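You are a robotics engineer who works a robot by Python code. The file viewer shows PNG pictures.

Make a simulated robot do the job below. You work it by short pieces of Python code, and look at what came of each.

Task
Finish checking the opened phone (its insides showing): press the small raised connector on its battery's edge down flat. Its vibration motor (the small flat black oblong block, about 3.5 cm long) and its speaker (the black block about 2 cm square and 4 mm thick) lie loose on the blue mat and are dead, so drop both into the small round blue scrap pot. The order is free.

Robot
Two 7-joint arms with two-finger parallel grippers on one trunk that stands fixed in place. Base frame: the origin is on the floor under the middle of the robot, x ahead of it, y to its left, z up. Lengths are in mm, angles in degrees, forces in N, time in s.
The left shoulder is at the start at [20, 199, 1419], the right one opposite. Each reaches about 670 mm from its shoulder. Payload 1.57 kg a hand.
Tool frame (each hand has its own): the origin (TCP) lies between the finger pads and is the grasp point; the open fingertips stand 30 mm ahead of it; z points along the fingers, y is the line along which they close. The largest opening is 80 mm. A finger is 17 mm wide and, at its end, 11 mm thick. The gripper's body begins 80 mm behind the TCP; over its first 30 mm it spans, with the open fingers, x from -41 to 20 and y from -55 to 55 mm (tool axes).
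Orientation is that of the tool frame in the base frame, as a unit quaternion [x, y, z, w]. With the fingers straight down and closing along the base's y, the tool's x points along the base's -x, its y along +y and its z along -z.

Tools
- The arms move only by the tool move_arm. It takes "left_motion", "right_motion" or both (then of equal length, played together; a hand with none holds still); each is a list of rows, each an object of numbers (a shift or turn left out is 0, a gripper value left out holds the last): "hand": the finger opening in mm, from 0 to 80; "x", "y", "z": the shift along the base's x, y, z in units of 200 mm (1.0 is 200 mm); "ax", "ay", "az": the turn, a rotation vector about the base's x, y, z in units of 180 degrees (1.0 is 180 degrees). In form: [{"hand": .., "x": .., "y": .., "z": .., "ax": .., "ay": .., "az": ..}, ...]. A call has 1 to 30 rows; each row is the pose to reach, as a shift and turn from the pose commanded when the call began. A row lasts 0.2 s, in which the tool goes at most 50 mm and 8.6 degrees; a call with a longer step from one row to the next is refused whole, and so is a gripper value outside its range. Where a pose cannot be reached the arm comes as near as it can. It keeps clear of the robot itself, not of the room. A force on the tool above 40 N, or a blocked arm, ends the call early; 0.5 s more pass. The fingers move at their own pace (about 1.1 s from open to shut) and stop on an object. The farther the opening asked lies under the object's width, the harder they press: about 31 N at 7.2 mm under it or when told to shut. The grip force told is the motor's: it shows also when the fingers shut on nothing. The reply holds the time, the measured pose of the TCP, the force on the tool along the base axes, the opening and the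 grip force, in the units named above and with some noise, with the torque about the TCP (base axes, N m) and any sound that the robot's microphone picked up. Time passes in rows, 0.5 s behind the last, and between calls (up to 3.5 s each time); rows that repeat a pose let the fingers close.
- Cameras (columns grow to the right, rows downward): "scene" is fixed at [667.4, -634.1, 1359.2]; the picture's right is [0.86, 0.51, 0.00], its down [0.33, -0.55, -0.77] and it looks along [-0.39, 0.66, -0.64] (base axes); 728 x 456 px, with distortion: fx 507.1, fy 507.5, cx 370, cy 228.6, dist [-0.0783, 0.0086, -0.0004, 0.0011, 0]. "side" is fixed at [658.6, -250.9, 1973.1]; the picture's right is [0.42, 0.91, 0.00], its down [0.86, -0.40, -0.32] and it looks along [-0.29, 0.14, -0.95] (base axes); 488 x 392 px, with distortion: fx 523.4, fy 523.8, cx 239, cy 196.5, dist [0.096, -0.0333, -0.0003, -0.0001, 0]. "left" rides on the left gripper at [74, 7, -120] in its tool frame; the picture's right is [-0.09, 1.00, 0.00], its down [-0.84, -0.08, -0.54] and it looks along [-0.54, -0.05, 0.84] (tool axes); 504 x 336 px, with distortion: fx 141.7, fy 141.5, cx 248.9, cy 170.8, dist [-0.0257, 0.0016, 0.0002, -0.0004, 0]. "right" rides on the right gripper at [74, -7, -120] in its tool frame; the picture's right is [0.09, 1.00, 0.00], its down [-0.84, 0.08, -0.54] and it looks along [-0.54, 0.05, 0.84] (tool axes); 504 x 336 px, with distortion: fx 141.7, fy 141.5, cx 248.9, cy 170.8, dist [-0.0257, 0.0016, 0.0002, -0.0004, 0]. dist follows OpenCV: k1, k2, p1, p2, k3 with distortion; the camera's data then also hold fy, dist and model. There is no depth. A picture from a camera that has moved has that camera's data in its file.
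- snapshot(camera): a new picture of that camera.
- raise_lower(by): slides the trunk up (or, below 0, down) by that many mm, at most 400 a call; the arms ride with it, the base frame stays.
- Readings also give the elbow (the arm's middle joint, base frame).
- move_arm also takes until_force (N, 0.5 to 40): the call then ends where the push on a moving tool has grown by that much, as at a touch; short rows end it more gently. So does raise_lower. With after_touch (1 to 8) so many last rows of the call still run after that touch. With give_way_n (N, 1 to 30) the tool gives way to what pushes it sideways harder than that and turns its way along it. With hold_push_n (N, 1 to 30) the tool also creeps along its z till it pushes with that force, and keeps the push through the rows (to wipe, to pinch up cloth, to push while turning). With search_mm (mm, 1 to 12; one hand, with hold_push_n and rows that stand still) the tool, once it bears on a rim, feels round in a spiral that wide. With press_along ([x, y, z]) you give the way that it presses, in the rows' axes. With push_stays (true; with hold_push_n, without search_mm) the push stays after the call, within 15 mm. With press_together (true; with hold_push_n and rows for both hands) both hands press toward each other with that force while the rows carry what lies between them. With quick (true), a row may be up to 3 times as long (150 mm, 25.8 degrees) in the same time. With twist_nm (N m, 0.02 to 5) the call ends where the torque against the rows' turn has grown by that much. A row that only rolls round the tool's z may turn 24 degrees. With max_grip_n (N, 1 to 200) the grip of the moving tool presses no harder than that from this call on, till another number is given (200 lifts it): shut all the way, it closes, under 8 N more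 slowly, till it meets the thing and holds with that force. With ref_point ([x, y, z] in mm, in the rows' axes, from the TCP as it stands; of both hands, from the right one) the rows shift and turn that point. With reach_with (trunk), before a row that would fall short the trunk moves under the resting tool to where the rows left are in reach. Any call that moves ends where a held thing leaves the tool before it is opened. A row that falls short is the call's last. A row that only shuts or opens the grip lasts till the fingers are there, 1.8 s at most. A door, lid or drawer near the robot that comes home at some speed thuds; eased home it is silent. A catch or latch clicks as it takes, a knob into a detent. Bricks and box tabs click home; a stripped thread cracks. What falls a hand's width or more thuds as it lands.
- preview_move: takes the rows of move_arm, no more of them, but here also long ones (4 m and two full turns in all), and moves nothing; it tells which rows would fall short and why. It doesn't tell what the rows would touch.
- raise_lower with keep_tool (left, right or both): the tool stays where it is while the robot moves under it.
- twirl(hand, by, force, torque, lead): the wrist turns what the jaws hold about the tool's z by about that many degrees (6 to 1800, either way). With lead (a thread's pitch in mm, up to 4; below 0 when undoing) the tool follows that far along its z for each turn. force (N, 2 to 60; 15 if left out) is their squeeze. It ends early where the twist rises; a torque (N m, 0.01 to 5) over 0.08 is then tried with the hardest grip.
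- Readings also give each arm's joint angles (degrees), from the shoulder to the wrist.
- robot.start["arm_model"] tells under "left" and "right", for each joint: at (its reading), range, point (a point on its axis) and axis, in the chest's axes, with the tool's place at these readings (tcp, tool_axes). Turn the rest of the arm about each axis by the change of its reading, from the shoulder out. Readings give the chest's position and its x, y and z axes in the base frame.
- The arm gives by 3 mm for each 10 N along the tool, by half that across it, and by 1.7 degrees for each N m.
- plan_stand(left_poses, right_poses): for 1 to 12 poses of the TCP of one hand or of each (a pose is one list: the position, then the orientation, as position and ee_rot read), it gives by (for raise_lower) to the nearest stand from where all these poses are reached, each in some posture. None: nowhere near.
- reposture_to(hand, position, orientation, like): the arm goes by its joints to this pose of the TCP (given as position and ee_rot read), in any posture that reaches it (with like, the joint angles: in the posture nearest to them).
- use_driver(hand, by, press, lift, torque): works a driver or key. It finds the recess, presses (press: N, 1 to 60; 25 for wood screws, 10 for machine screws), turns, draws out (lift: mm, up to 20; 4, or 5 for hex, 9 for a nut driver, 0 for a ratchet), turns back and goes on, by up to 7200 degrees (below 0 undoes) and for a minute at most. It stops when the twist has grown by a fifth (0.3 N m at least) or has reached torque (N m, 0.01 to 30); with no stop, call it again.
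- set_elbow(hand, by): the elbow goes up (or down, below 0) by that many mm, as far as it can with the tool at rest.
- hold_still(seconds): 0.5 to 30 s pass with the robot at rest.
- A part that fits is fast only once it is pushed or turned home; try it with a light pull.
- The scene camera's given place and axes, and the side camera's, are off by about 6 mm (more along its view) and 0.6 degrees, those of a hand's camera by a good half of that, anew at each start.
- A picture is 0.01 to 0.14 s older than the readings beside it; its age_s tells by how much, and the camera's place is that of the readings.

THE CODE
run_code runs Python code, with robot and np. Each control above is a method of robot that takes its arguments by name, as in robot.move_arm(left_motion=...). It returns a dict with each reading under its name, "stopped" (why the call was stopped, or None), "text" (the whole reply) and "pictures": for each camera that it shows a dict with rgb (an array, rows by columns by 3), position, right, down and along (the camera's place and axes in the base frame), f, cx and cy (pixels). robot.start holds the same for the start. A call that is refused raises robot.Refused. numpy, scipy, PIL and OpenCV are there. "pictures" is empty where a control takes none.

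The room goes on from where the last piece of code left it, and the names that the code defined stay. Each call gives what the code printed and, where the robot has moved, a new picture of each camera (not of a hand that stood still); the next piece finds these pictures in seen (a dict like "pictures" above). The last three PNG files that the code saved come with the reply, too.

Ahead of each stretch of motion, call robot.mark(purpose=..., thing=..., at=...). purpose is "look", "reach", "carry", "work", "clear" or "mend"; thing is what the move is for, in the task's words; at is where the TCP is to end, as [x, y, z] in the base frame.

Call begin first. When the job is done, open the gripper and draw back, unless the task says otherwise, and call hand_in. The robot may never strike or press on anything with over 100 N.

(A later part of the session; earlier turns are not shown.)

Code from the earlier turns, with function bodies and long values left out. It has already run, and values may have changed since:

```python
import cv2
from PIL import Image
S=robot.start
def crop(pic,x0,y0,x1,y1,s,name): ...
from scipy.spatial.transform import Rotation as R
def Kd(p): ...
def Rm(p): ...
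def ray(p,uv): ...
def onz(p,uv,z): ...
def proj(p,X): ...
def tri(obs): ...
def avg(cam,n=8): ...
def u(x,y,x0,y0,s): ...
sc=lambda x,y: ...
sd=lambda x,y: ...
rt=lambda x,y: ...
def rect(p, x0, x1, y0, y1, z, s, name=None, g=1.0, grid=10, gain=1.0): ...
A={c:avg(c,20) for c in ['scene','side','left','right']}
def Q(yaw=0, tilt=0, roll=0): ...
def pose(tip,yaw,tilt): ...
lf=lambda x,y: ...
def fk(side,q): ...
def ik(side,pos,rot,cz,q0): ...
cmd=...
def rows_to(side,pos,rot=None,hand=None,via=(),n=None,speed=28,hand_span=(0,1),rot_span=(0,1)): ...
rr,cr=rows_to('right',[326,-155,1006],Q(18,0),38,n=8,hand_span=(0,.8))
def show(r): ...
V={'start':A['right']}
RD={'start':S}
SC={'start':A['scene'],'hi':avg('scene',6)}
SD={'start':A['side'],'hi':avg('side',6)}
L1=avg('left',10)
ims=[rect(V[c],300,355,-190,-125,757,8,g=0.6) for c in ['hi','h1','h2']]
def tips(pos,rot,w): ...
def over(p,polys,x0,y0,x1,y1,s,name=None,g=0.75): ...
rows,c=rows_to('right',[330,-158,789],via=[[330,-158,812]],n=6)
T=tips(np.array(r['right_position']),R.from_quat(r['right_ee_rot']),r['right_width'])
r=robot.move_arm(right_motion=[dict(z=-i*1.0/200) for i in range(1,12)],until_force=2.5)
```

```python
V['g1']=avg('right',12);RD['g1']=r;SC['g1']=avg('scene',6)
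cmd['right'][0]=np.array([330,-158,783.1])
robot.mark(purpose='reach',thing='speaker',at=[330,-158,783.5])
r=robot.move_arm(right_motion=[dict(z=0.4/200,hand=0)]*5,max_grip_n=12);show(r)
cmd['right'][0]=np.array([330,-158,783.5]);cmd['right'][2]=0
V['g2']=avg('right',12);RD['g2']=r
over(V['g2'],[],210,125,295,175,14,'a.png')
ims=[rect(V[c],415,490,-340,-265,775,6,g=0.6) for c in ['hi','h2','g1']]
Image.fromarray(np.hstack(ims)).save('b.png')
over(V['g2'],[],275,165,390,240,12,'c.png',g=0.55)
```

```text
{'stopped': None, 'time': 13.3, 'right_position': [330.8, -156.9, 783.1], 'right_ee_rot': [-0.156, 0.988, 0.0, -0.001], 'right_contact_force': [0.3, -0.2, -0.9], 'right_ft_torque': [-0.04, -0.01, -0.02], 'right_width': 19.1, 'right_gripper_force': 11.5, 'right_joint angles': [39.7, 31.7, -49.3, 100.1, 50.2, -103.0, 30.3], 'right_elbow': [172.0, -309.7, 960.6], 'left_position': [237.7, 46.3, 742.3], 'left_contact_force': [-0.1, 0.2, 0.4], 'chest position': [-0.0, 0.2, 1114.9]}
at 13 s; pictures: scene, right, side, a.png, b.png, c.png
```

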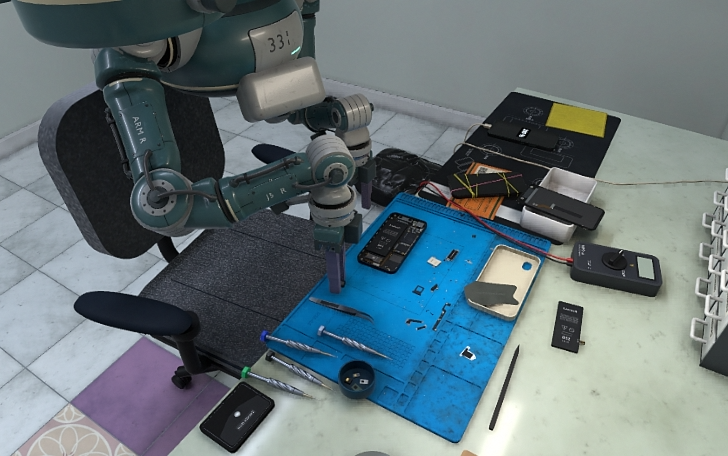

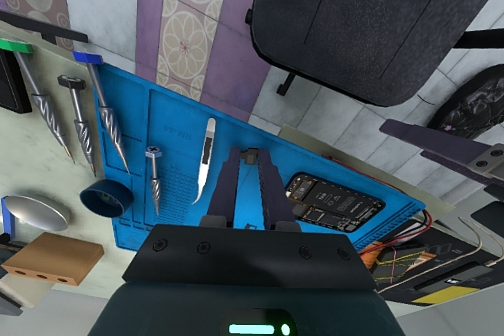

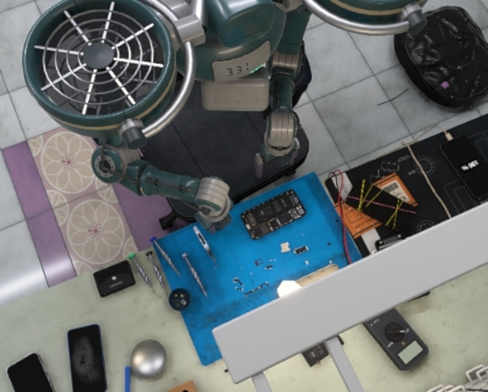

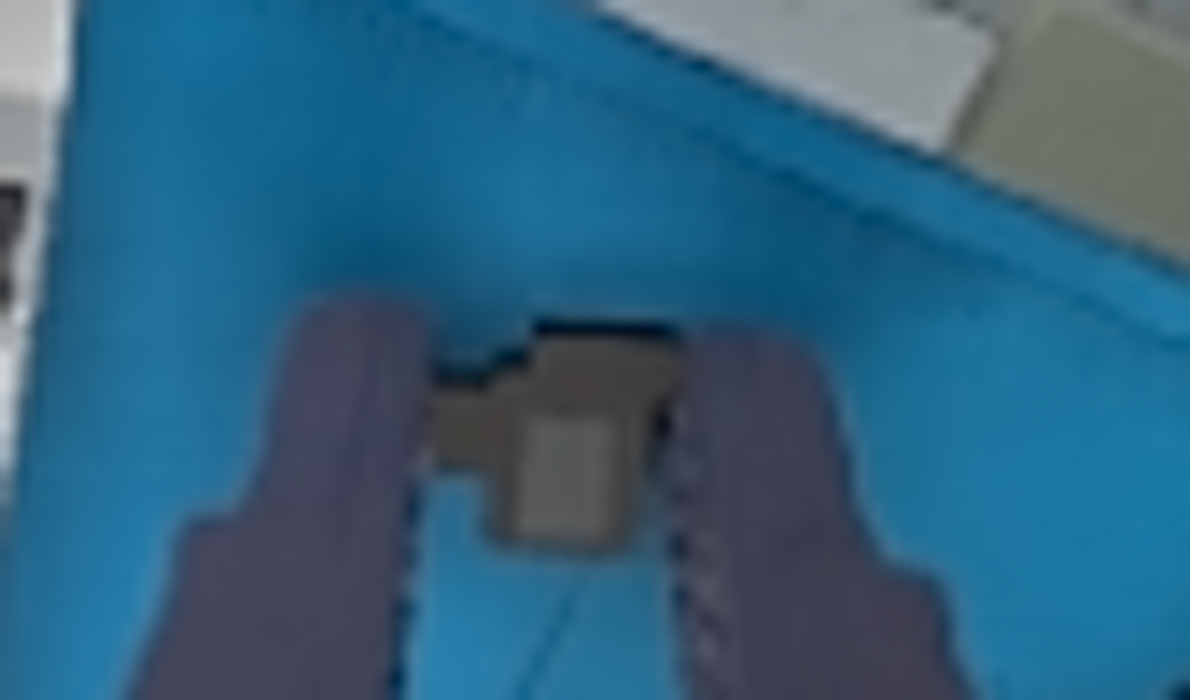

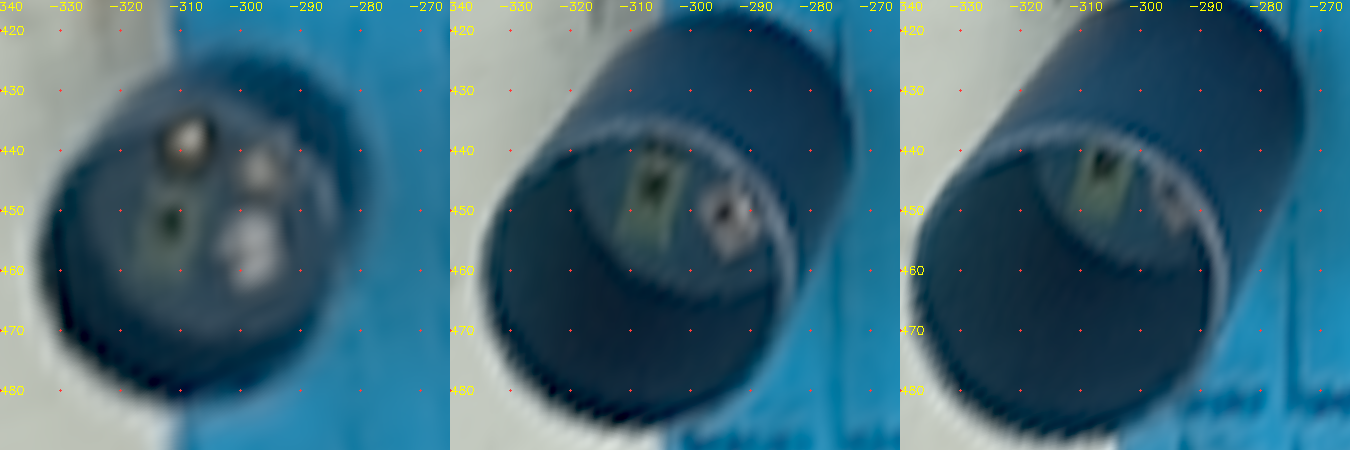

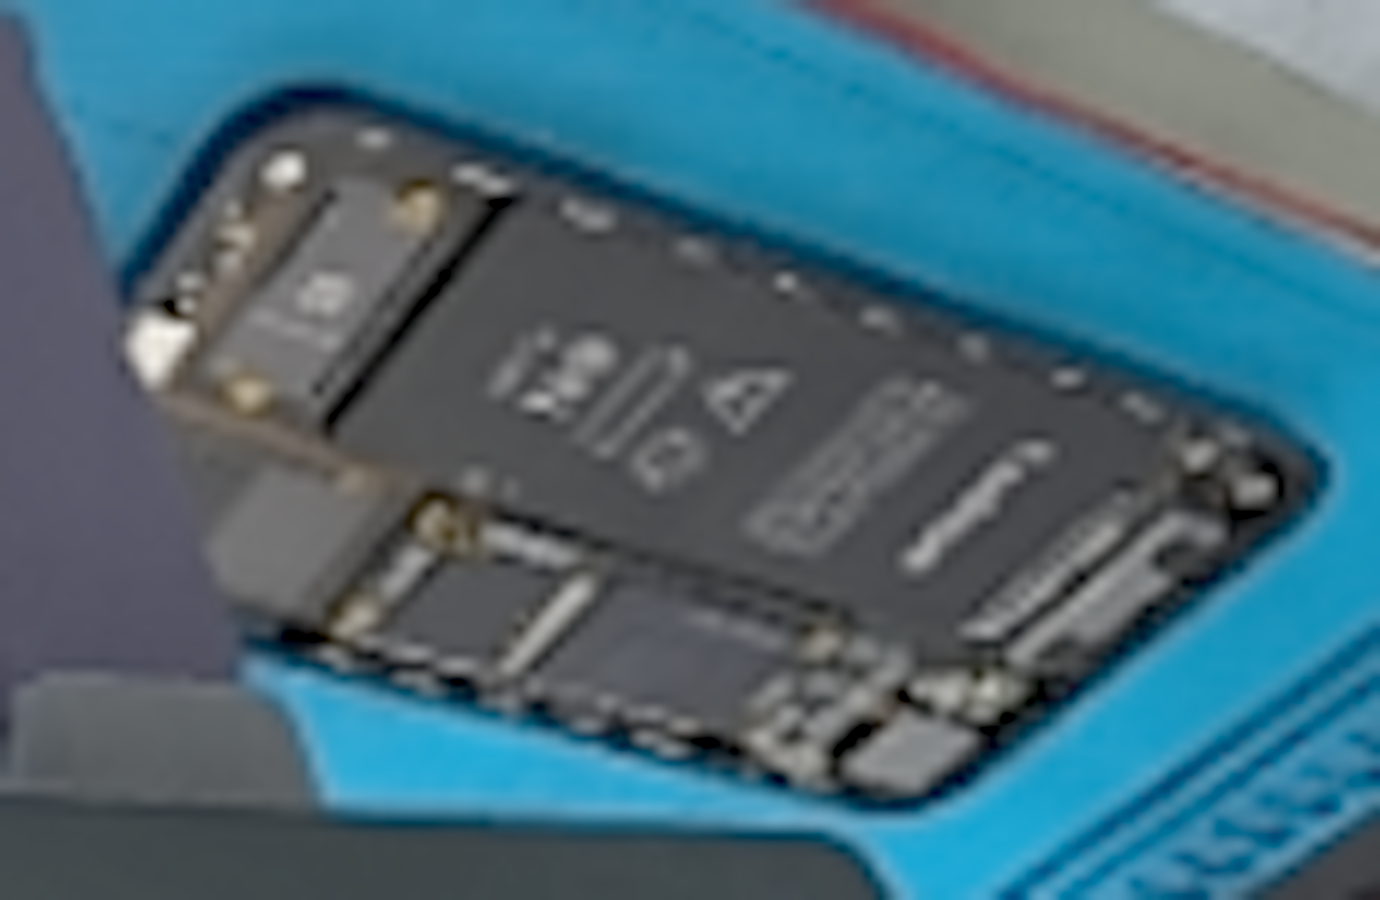

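```python
def tcp(tip,q): return np.array(tip,float)-q.apply([0,0,30])
q=Q(8,11);goal=tcp([453,-305.5,787],q)
rows,c=rows_to('right',goal,q,via=[[330,-158,850],[400,-240,835],goal+[-8,8,25]],n=14,rot_span=(.1,.95))
t=robot.preview_move(right_motion=rows)['text'];print(t)
print(np.array([[r_['x'],r_['y'],r_['z']] for r_ in rows])*200+cmd['right'][0]-[0,0,30])
if 'every row' in t:
    robot.mark(purpose='carry',thing='speaker',at=[float(v) for v in goal])
    r=robot.move_arm(right_motion=rows);cmd['right']=c;show(r)
    V['p0']=avg('right',10);RD['p0']=r;SC['p0']=avg('scene',6);SD['p0']=avg('side',6)
    circ=lambda c_,r_:np.array([[c_[0]+r_*np.cos(a),c_[1]+r_*np.sin(a),c_[2]] for a in np.linspace(0,6.283,40)])
    over(V['p0'],[circ([454,-305.5,781],25)],205,120,300,190,12,'a.png')
    over(SC['p0'],[],320,325,395,405,12,'b.png')
```

```text
every row is in reach
[[ 330.  -158.1  756.3]
 [ 330.8 -158.9  764.3]
 [ 334.1 -162.8  776.3]
 [ 342.  -172.3  788.4]
 [ 353.9 -186.8  797.3]
 [ 368.1 -204.4  802.7]
 [ 383.3 -223.4  805.4]
 [ 398.4 -242.7  806.1]
 [ 412.6 -261.1  805.3]
 [ 425.1 -277.6  803.1]
 [ 435.4 -291.2  799.5]
 [ 442.7 -300.7  794.3]
 [ 446.4 -305.3  788.8]
 [ 447.3 -306.3  786.4]]
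{'stopped': None, 'time': 16.4, 'right_position': [446.9, -305.8, 814.4], 'right_ee_rot': [-0.069, 0.993, 0.005, 0.096], 'right_contact_force': [0.1, -0.6, -0.7], 'right_ft_torque': [0.0, -0.05, 0.01], 'right_width': 19.1, 'right_gripper_force': 12.0, 'right_joint angles': [54.4, 41.0, -46.2, 66.5, 57.5, -84.2, 5.8], 'right_elbow': [186.1, -341.1, 1013.5], 'left_position': [237.7, 46.4, 742.2], 'left_contact_force': [0.1, 0.3, 0.6], 'chest position': [-0.0, 0.3, 1114.0]}
at 16 s; pictures: scene, right, side, a.png, b.png
```

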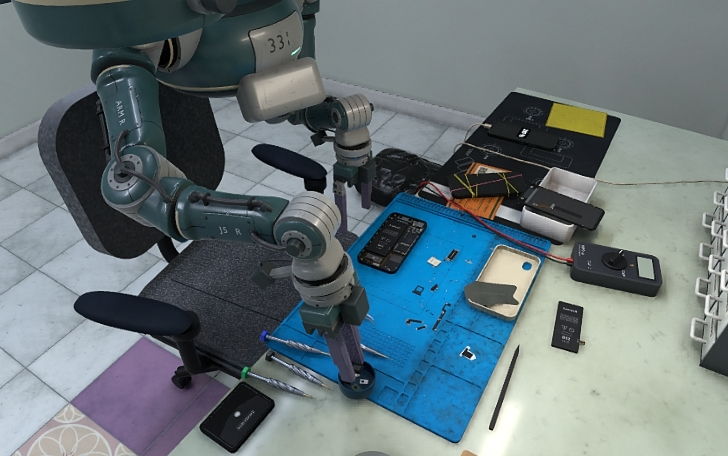

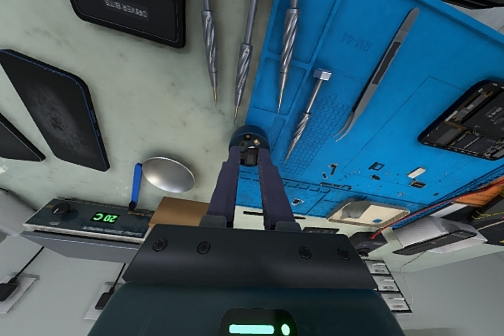

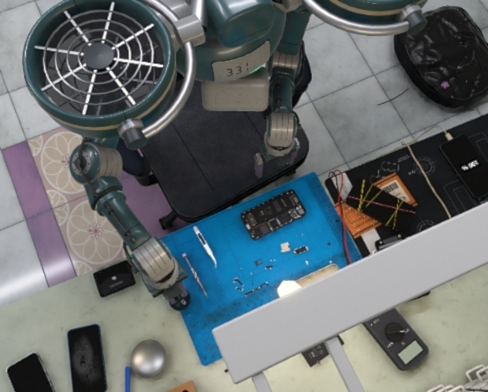

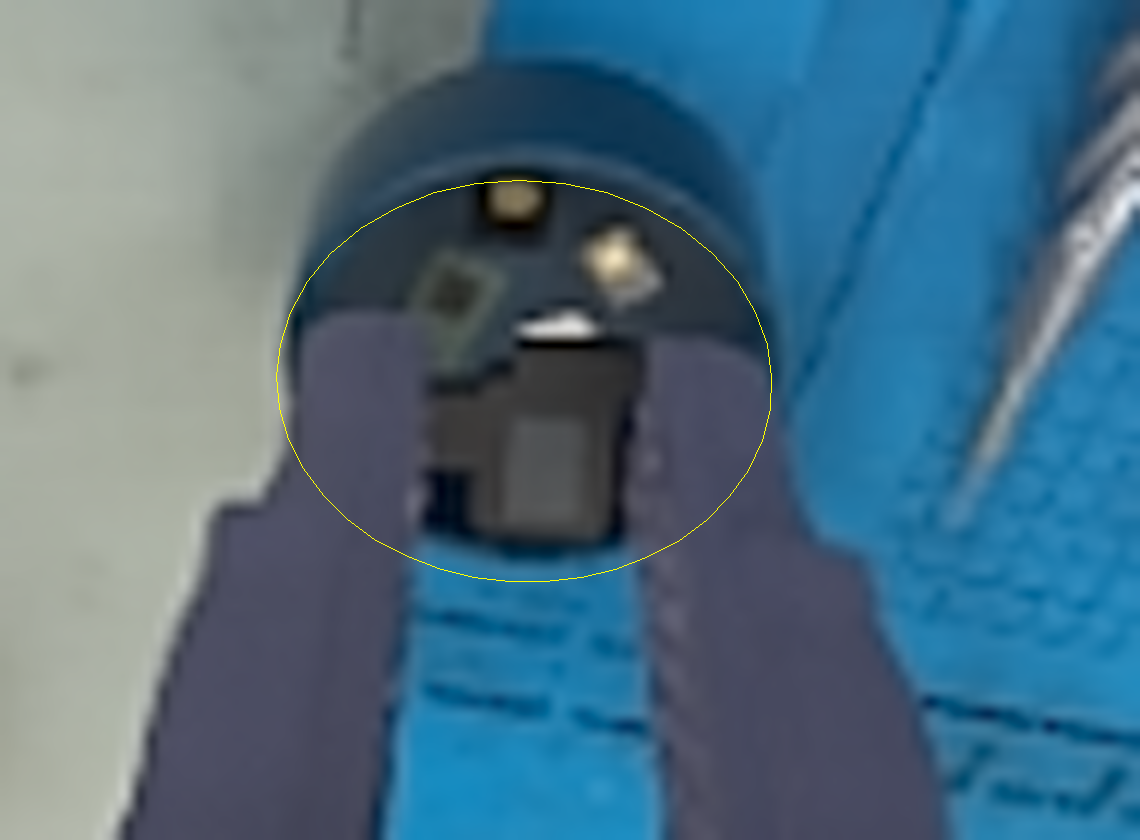

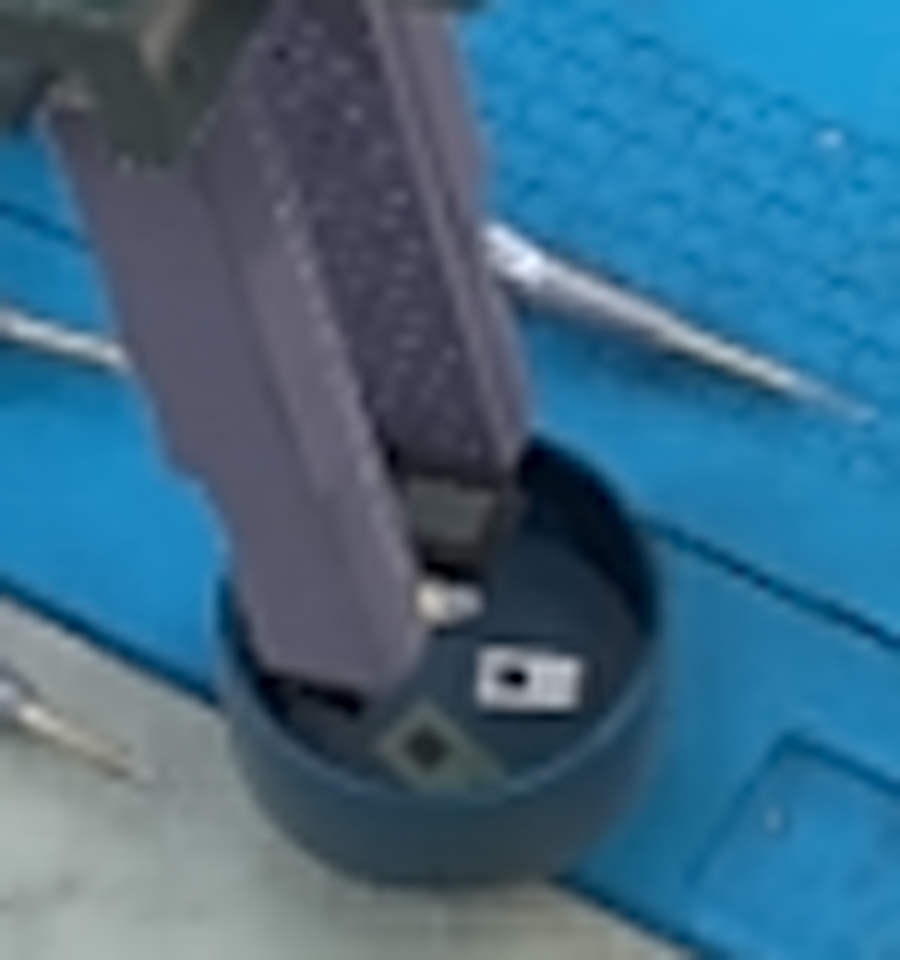

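```python
robot.mark(purpose='clear',thing='speaker',at=[float(v) for v in cmd['right'][0]])
r=robot.move_arm(right_motion=[dict(hand=30)]);cmd['right'][2]=30;print(r['text'])
V['p1']=avg('right',10);RD['p1']=r;SC['p1']=avg('scene',6)
a=over(V['p1'],[],215,120,285,200,10);b=over(SC['p1'],[],320,325,395,405,10)
Image.fromarray(np.hstack([a,b])).save('a.png')
ims=[rect(p,420,490,-45,30,756,7,g=0.7) for p in [V['hi'],V['p1'],L1]]
Image.fromarray(np.hstack(ims)).save('b.png')
```

```text
time: 17.4
left_position: [237.7, 46.3, 742.3]
left_ee_rot: [0.0, 1.0, 0.0, 0.0]
left_contact_force: [0.5, -0.3, 0.5]
left_mean force: [-0.05, -0.1, 0.02]
left_ft_torque: [0.0, 0.05, 0.02]
left_width: 80.2
left_gripper_force: 0.0
left_joint angles: [2.4, -9.0, -30.5, 108.8, -7.2, -115.3, 27.9]
left_elbow: [52.7, 145.2, 879.9]
right_position: [447.0, -305.7, 814.7]
right_ee_rot: [-0.07, 0.993, 0.005, 0.097]
right_contact_force: [0.0, 0.0, 0.1]
right_mean force: [-0.06, -0.23, -0.25]
right_ft_torque: [-0.01, 0.02, -0.01]
right_width: 30.0
right_gripper_force: 0.1
right_joint angles: [54.4, 41.0, -46.2, 66.6, 57.5, -84.2, 5.9]
right_elbow: [186.1, -341.1, 1013.5]
right joints allow a turn about the tool's z of: [220.0, -180.0]
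trunk travel left (down, up): [-489.0, 751.0]
chest position: [-0.0, 0.2, 1114.0]
chest axes: [[1.0, 0.0, 0.0], [0.0, 1.0, 0.0], [0.0, 0.0, 1.0]]
at 17 s; pictures: scene, right, side, a.png, b.png
```

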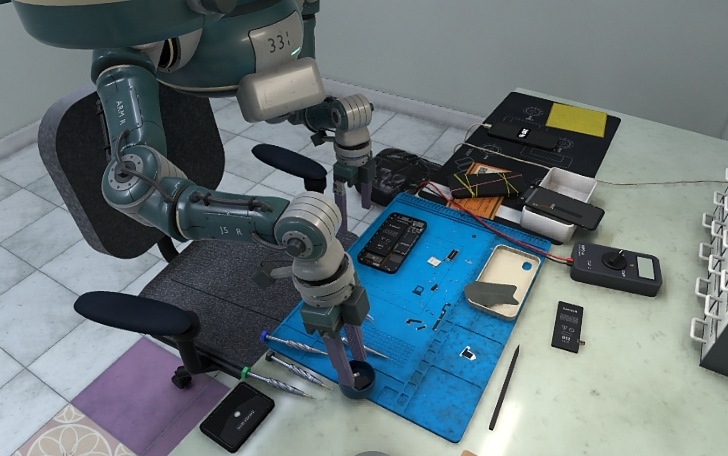

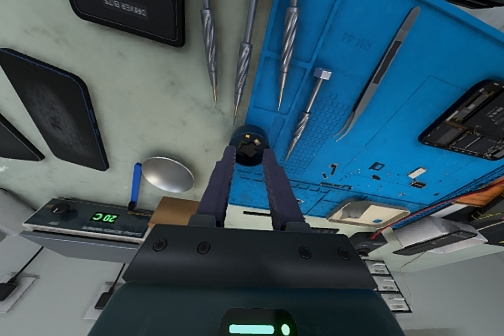

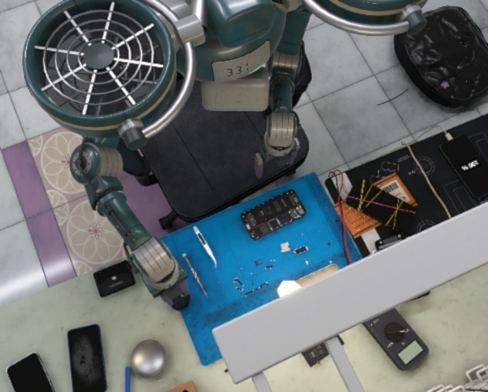

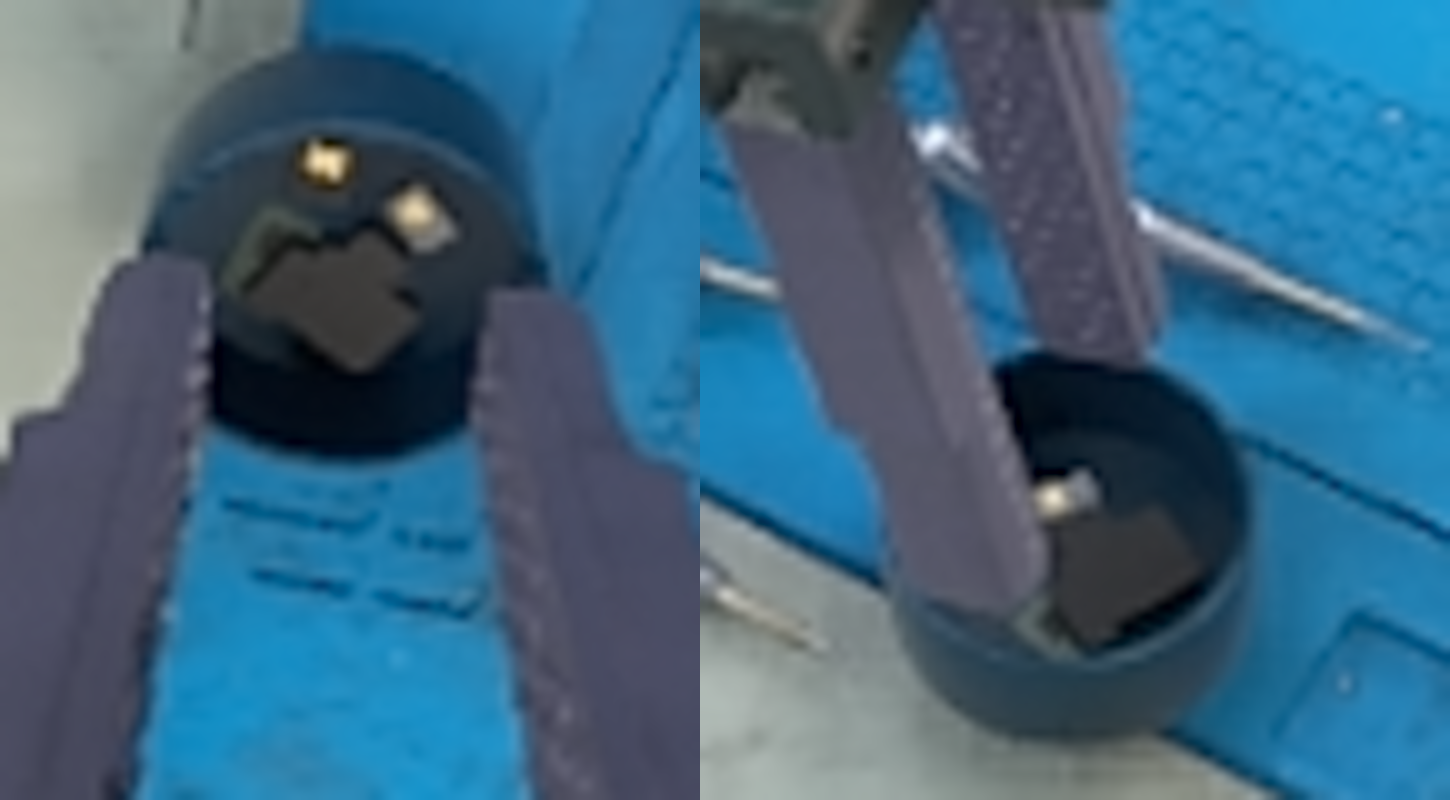

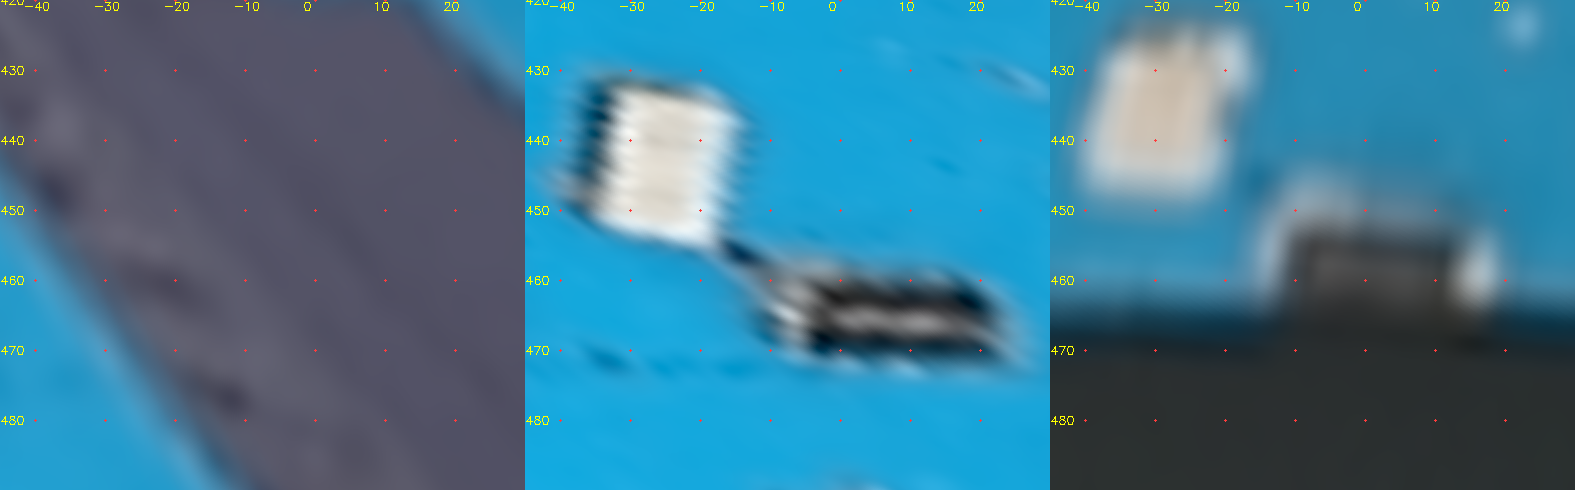

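```python
q=Q(-4,15);goal=tcp([465,1,775],q)
p0=cmd['right'][0]
rows,c=rows_to('right',goal,q,hand=50,via=[p0+[-3,25,30],goal+[-12,-45,40]],n=15,hand_span=(.15,.75),rot_span=(0.05,.8))
t=robot.preview_move(right_motion=rows)['text'];print(t)
g2=tcp([470,1,755],q)-p0
last=dict(rows[-1]);last.update(x=g2[0]/200,y=g2[1]/200,z=g2[2]/200)
t2=robot.preview_move(right_motion=rows+[last])['text'];print(t2)
if 'every row' in t and 'every row' in t2:
    robot.mark(purpose='reach',thing='vibration motor',at=[float(v) for v in goal])
    r=robot.move_arm(right_motion=rows);cmd['right']=c;show(r);print(goal)
    V['m0']=avg('right',20);RD['m0']=r;SC['m0']=avg('scene',6);SD['m0']=avg('side',6)
    over(V['m0'],[],200,115,305,185,12,'a.png')
    rect(V['m0'],335,400,-85,-5,761,14,'b.png',g=0.55)
    rect(V['m0'],425,490,-45,40,756,12,'c.png',g=0.7)
```

```text
every row is in reach
every row is in reach
{'stopped': None, 'time': 20.9, 'right_position': [457.4, 2.3, 803.2], 'right_ee_rot': [0.035, 0.991, -0.007, 0.131], 'right_contact_force': [-0.1, 0.0, 0.5], 'right_ft_torque': [-0.02, 0.03, 0.03], 'right_width': 50.2, 'right_gripper_force': 0.0, 'right_joint angles': [62.3, -10.3, -57.9, 42.8, 33.4, -82.0, 48.9], 'right_elbow': [232.9, -133.6, 1017.7], 'left_position': [237.8, 46.3, 742.3], 'left_contact_force': [-0.4, 0.6, -0.4], 'chest position': [-0.0, 0.2, 1114.0]}
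[457.3   1.5 804. ]
at 21 s; pictures: scene, right, side, a.png, b.png, c.png
```

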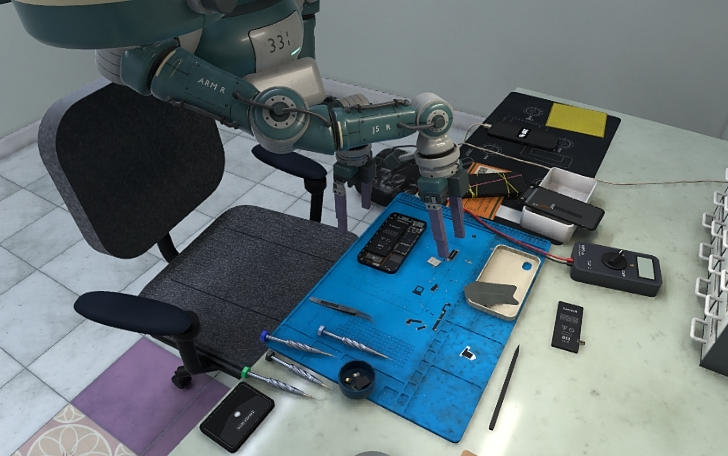

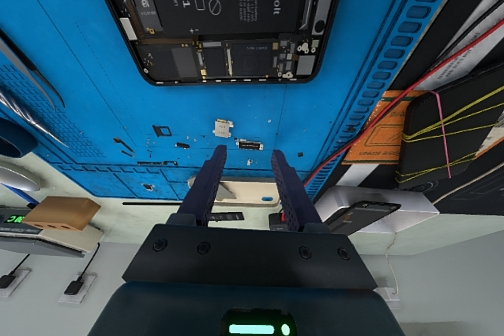

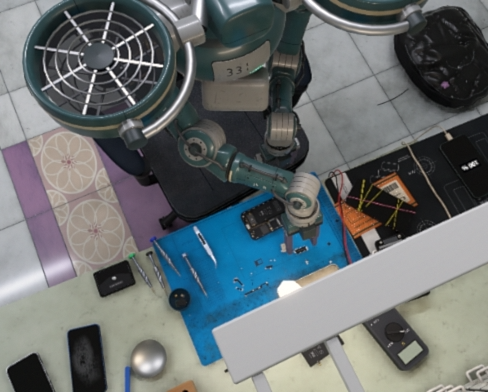

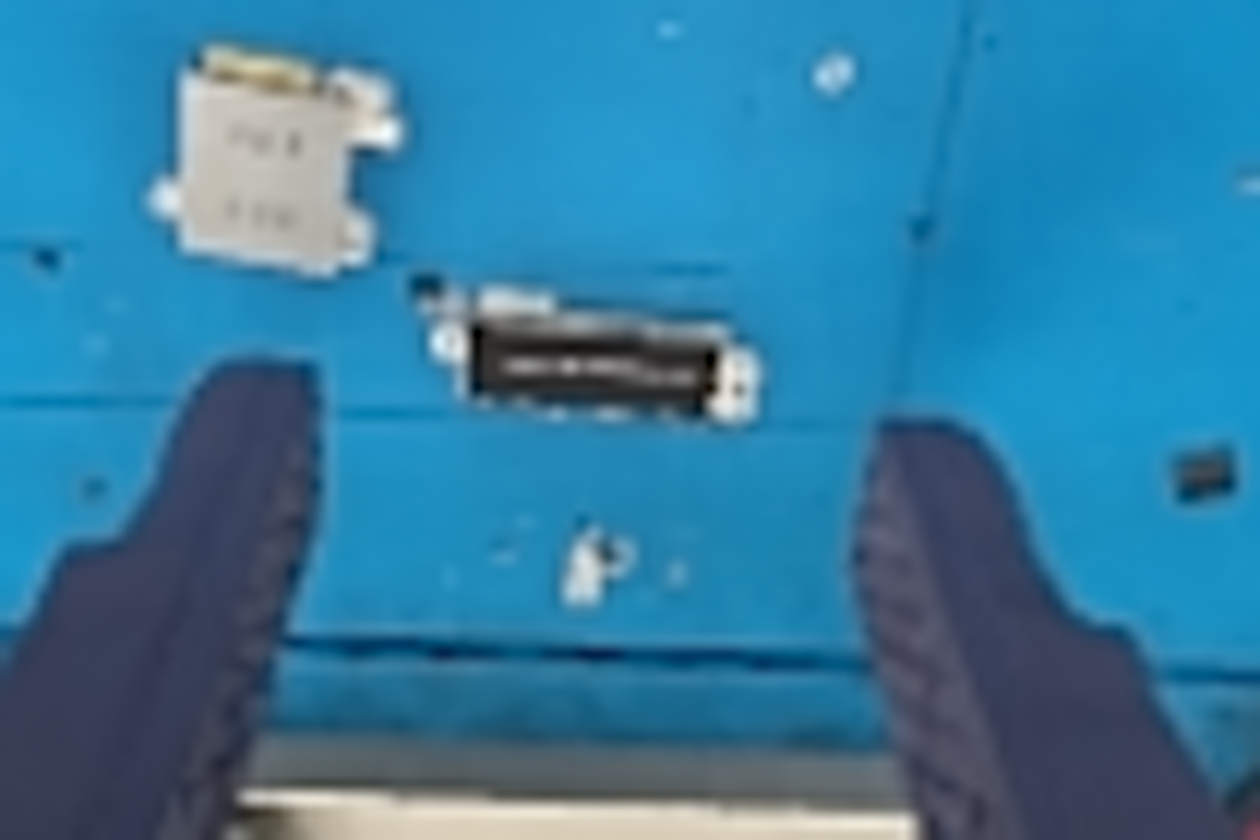

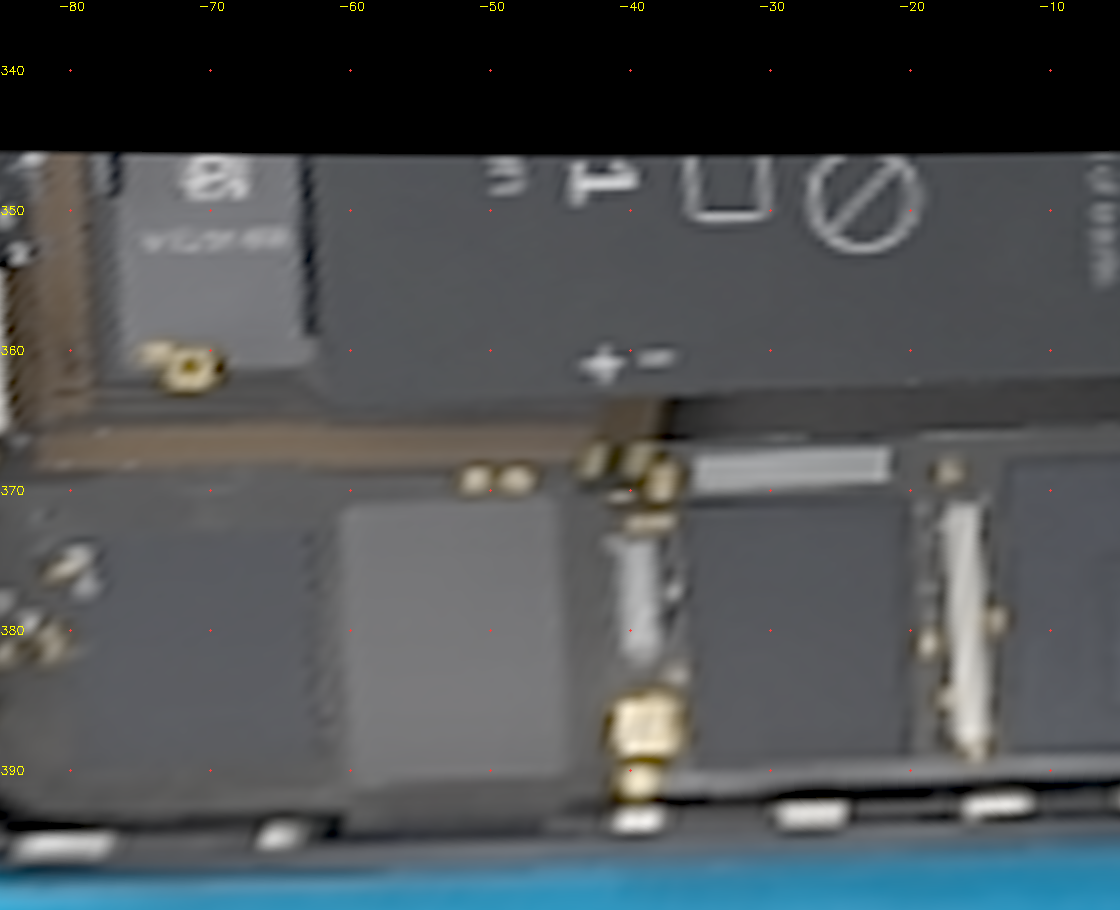

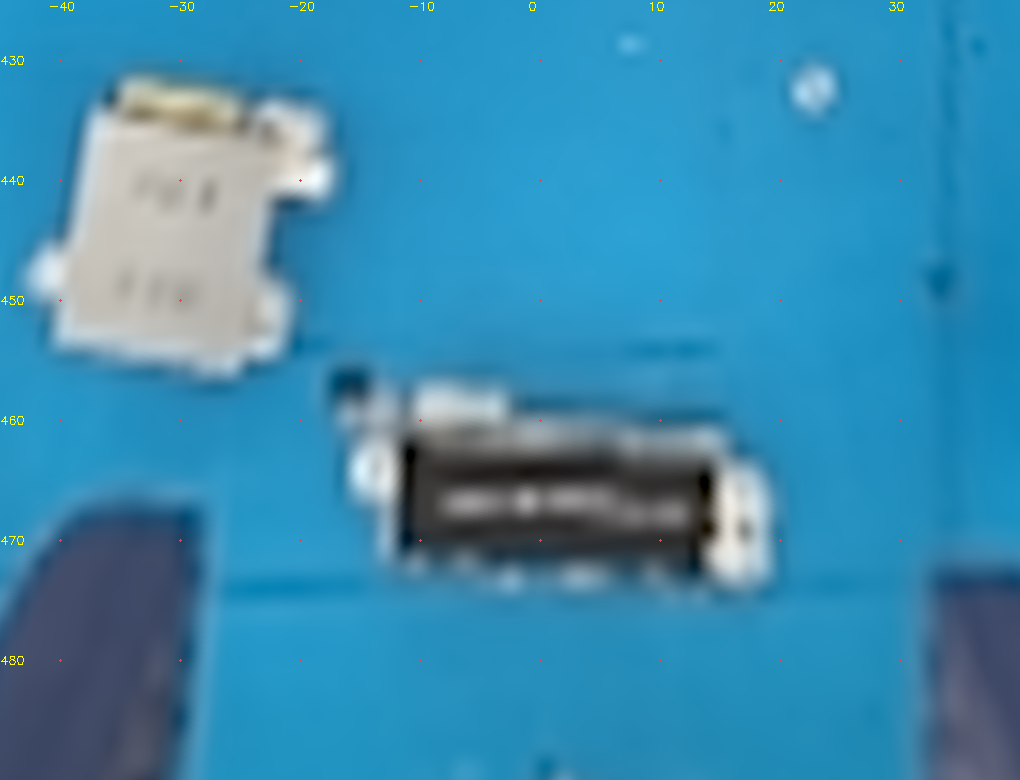

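```python
Mct=np.mean([Rm(V[k])@R.from_quat(RD[k]['right_ee_rot']).as_matrix() for k in V],0)
pct=np.array([R.from_quat(RD[k]['right_ee_rot']).inv().apply(V[k]['position']-np.array(RD[k]['right_position'])) for k in V]);print(list(V),pct)
def cor(k,off=(72.3,-7,-120.4)):
    p=dict(V[k]);rot=R.from_quat(RD[k]['right_ee_rot']);M=Mct@rot.as_matrix().T
    p['position']=np.array(RD[k]['right_position'])+rot.apply(off);p['right'],p['down'],p['along']=M;return p
TP=lambda k:tips(np.array(RD[k]['right_position']),R.from_quat(RD[k]['right_ee_rot']),RD[k]['right_width'])
over(cor('m0'),TP('m0'),200,115,305,185,12,'a.png')
over(SC['m0'],TP('m0'),420,215,480,275,14,'b.png')
rect(cor('m0'),425,490,-45,40,756.5,12,'c.png',g=0.7,grid=5)
```

```text
['start', 'hi', 'h1', 'h2', 'g0', 'g1', 'g2', 'p0', 'p1', 'm0'] [[  74.9   -6.1 -119.3]
 [  74.9   -6.  -122. ]
 [  73.    -5.6 -120.4]
 [  72.8   -5.5 -120.4]
 [  74.1   -8.4 -119.6]
 [  75.2   -8.  -120.8]
 [  75.    -8.  -121. ]
 [  74.4   -7.  -122.4]
 [  74.2   -6.9 -122.4]
 [  73.4   -6.8 -121.5]]
at 21 s; pictures: a.png, b.png, c.png
```

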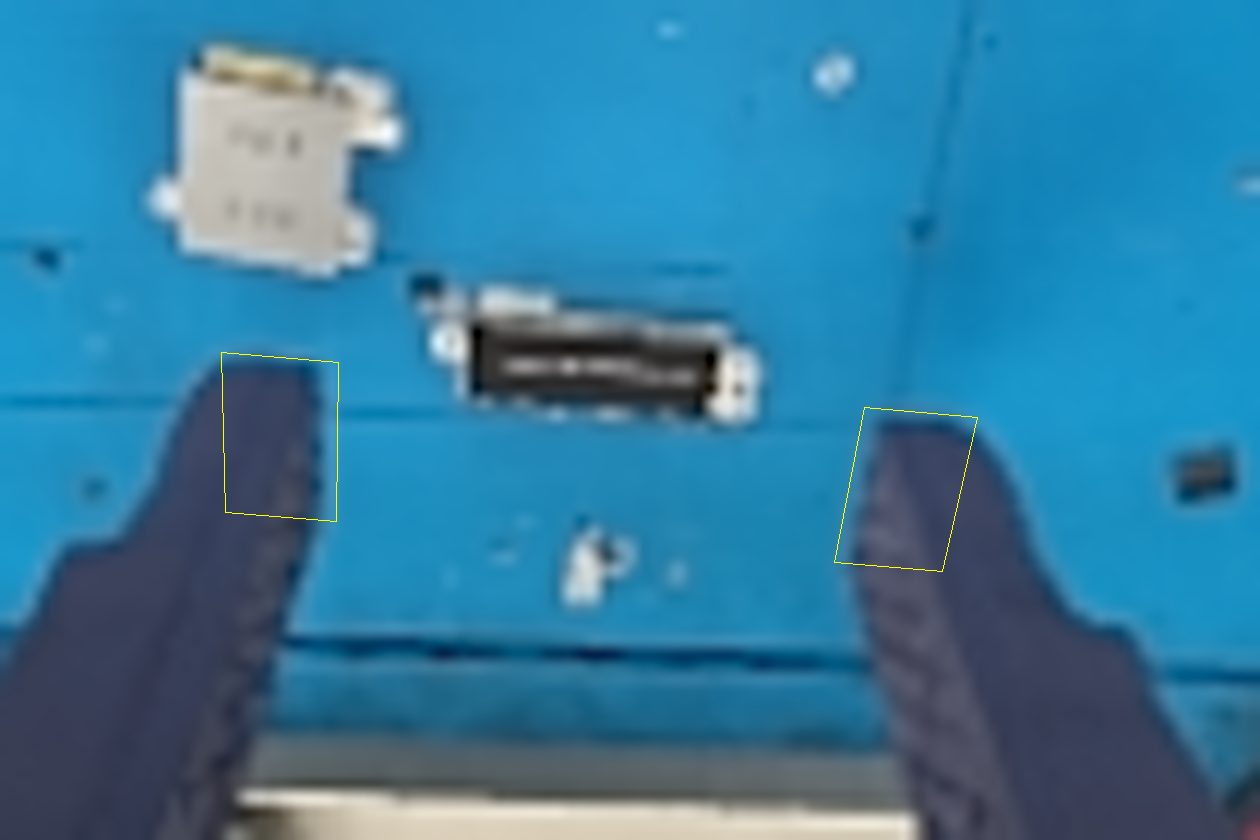

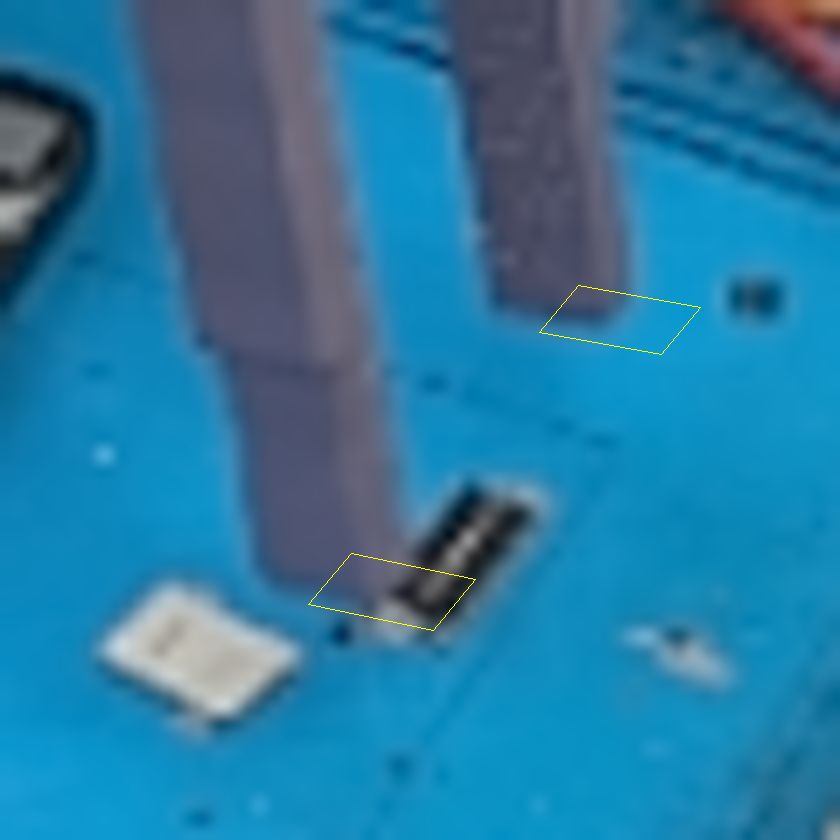

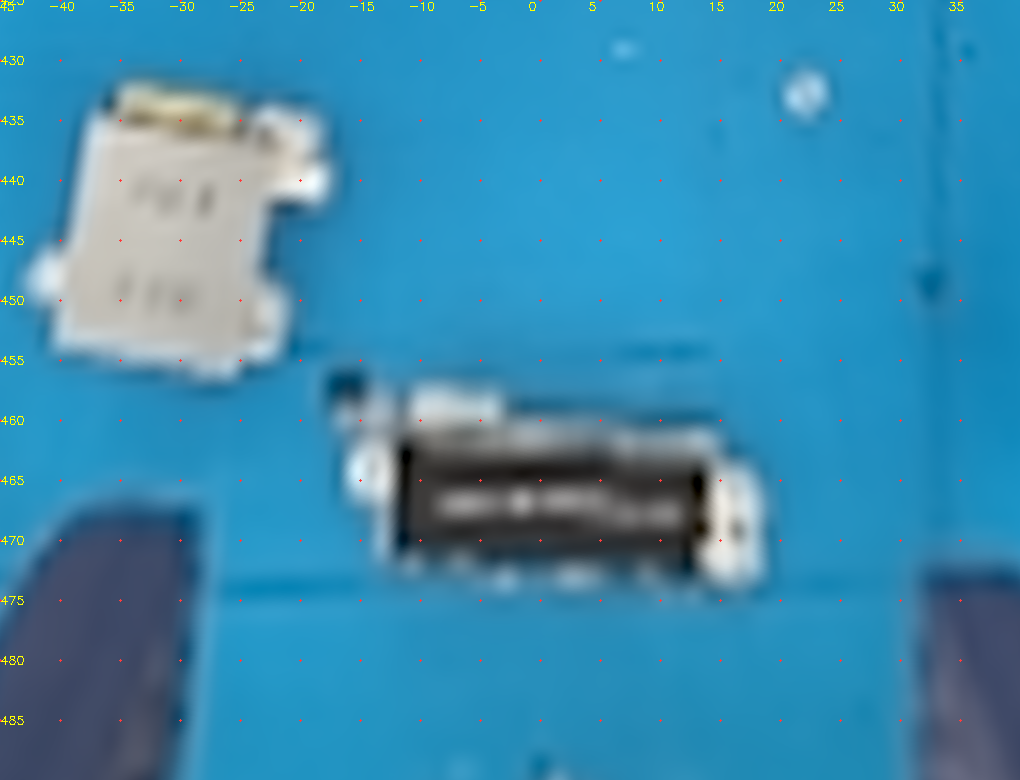

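```python
q=Q(-4,15);goal=tcp([470.3,0.6,760],q)
robot.mark(purpose='reach',thing='vibration motor',at=[float(v) for v in goal-[0,0,4.5]])
rows,c=rows_to('right',goal,q,via=[goal+[0,0,8]],n=5)
l=rows[-1]
rows+= [dict(l,z=l['z']-i*1.0/200) for i in range(1,10)]
r=robot.move_arm(right_motion=rows,until_force=2.5);show(r);print(goal)
cmd['right']=c;cmd['right'][0][2]=r['right_position'][2]
V['m1']=avg('right',20);RD['m1']=r;SC['m1']=avg('scene',6)
over(V['m1'],[],200,115,305,185,12,'a.png')
over(SC['m1'],[],420,220,480,280,14,'b.png')
rect(cor('m1'),350,395,-70,-10,761,20,'c.png',g=0.5,grid=5)
```

```text
{'stopped': "stopped in row 12 (right hand): the force on the tool changed by as much as was asked; the commanded pose now lies on the row's line, as far along as the tool got", 'time': 23.8, 'right_position': [462.3, 2.4, 784.2], 'right_ee_rot': [0.034, 0.991, -0.007, 0.131], 'right_contact_force': [0.4, 0.3, -1.0], 'right_ft_torque': [-0.06, 0.0, 0.02], 'right_width': 50.2, 'right_gripper_force': 0.1, 'right_joint angles': [63.0, -14.1, -57.6, 31.5, 33.2, -75.0, 45.5], 'right_elbow': [228.0, -116.0, 1022.6], 'left_position': [237.8, 46.4, 742.2], 'left_contact_force': [-0.3, 0.8, -0.3], 'chest position': [-0.0, 0.2, 1114.0]}
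[462.6   1.1 789. ]
at 24 s; pictures: scene, right, side, a.png, b.png, c.png
```

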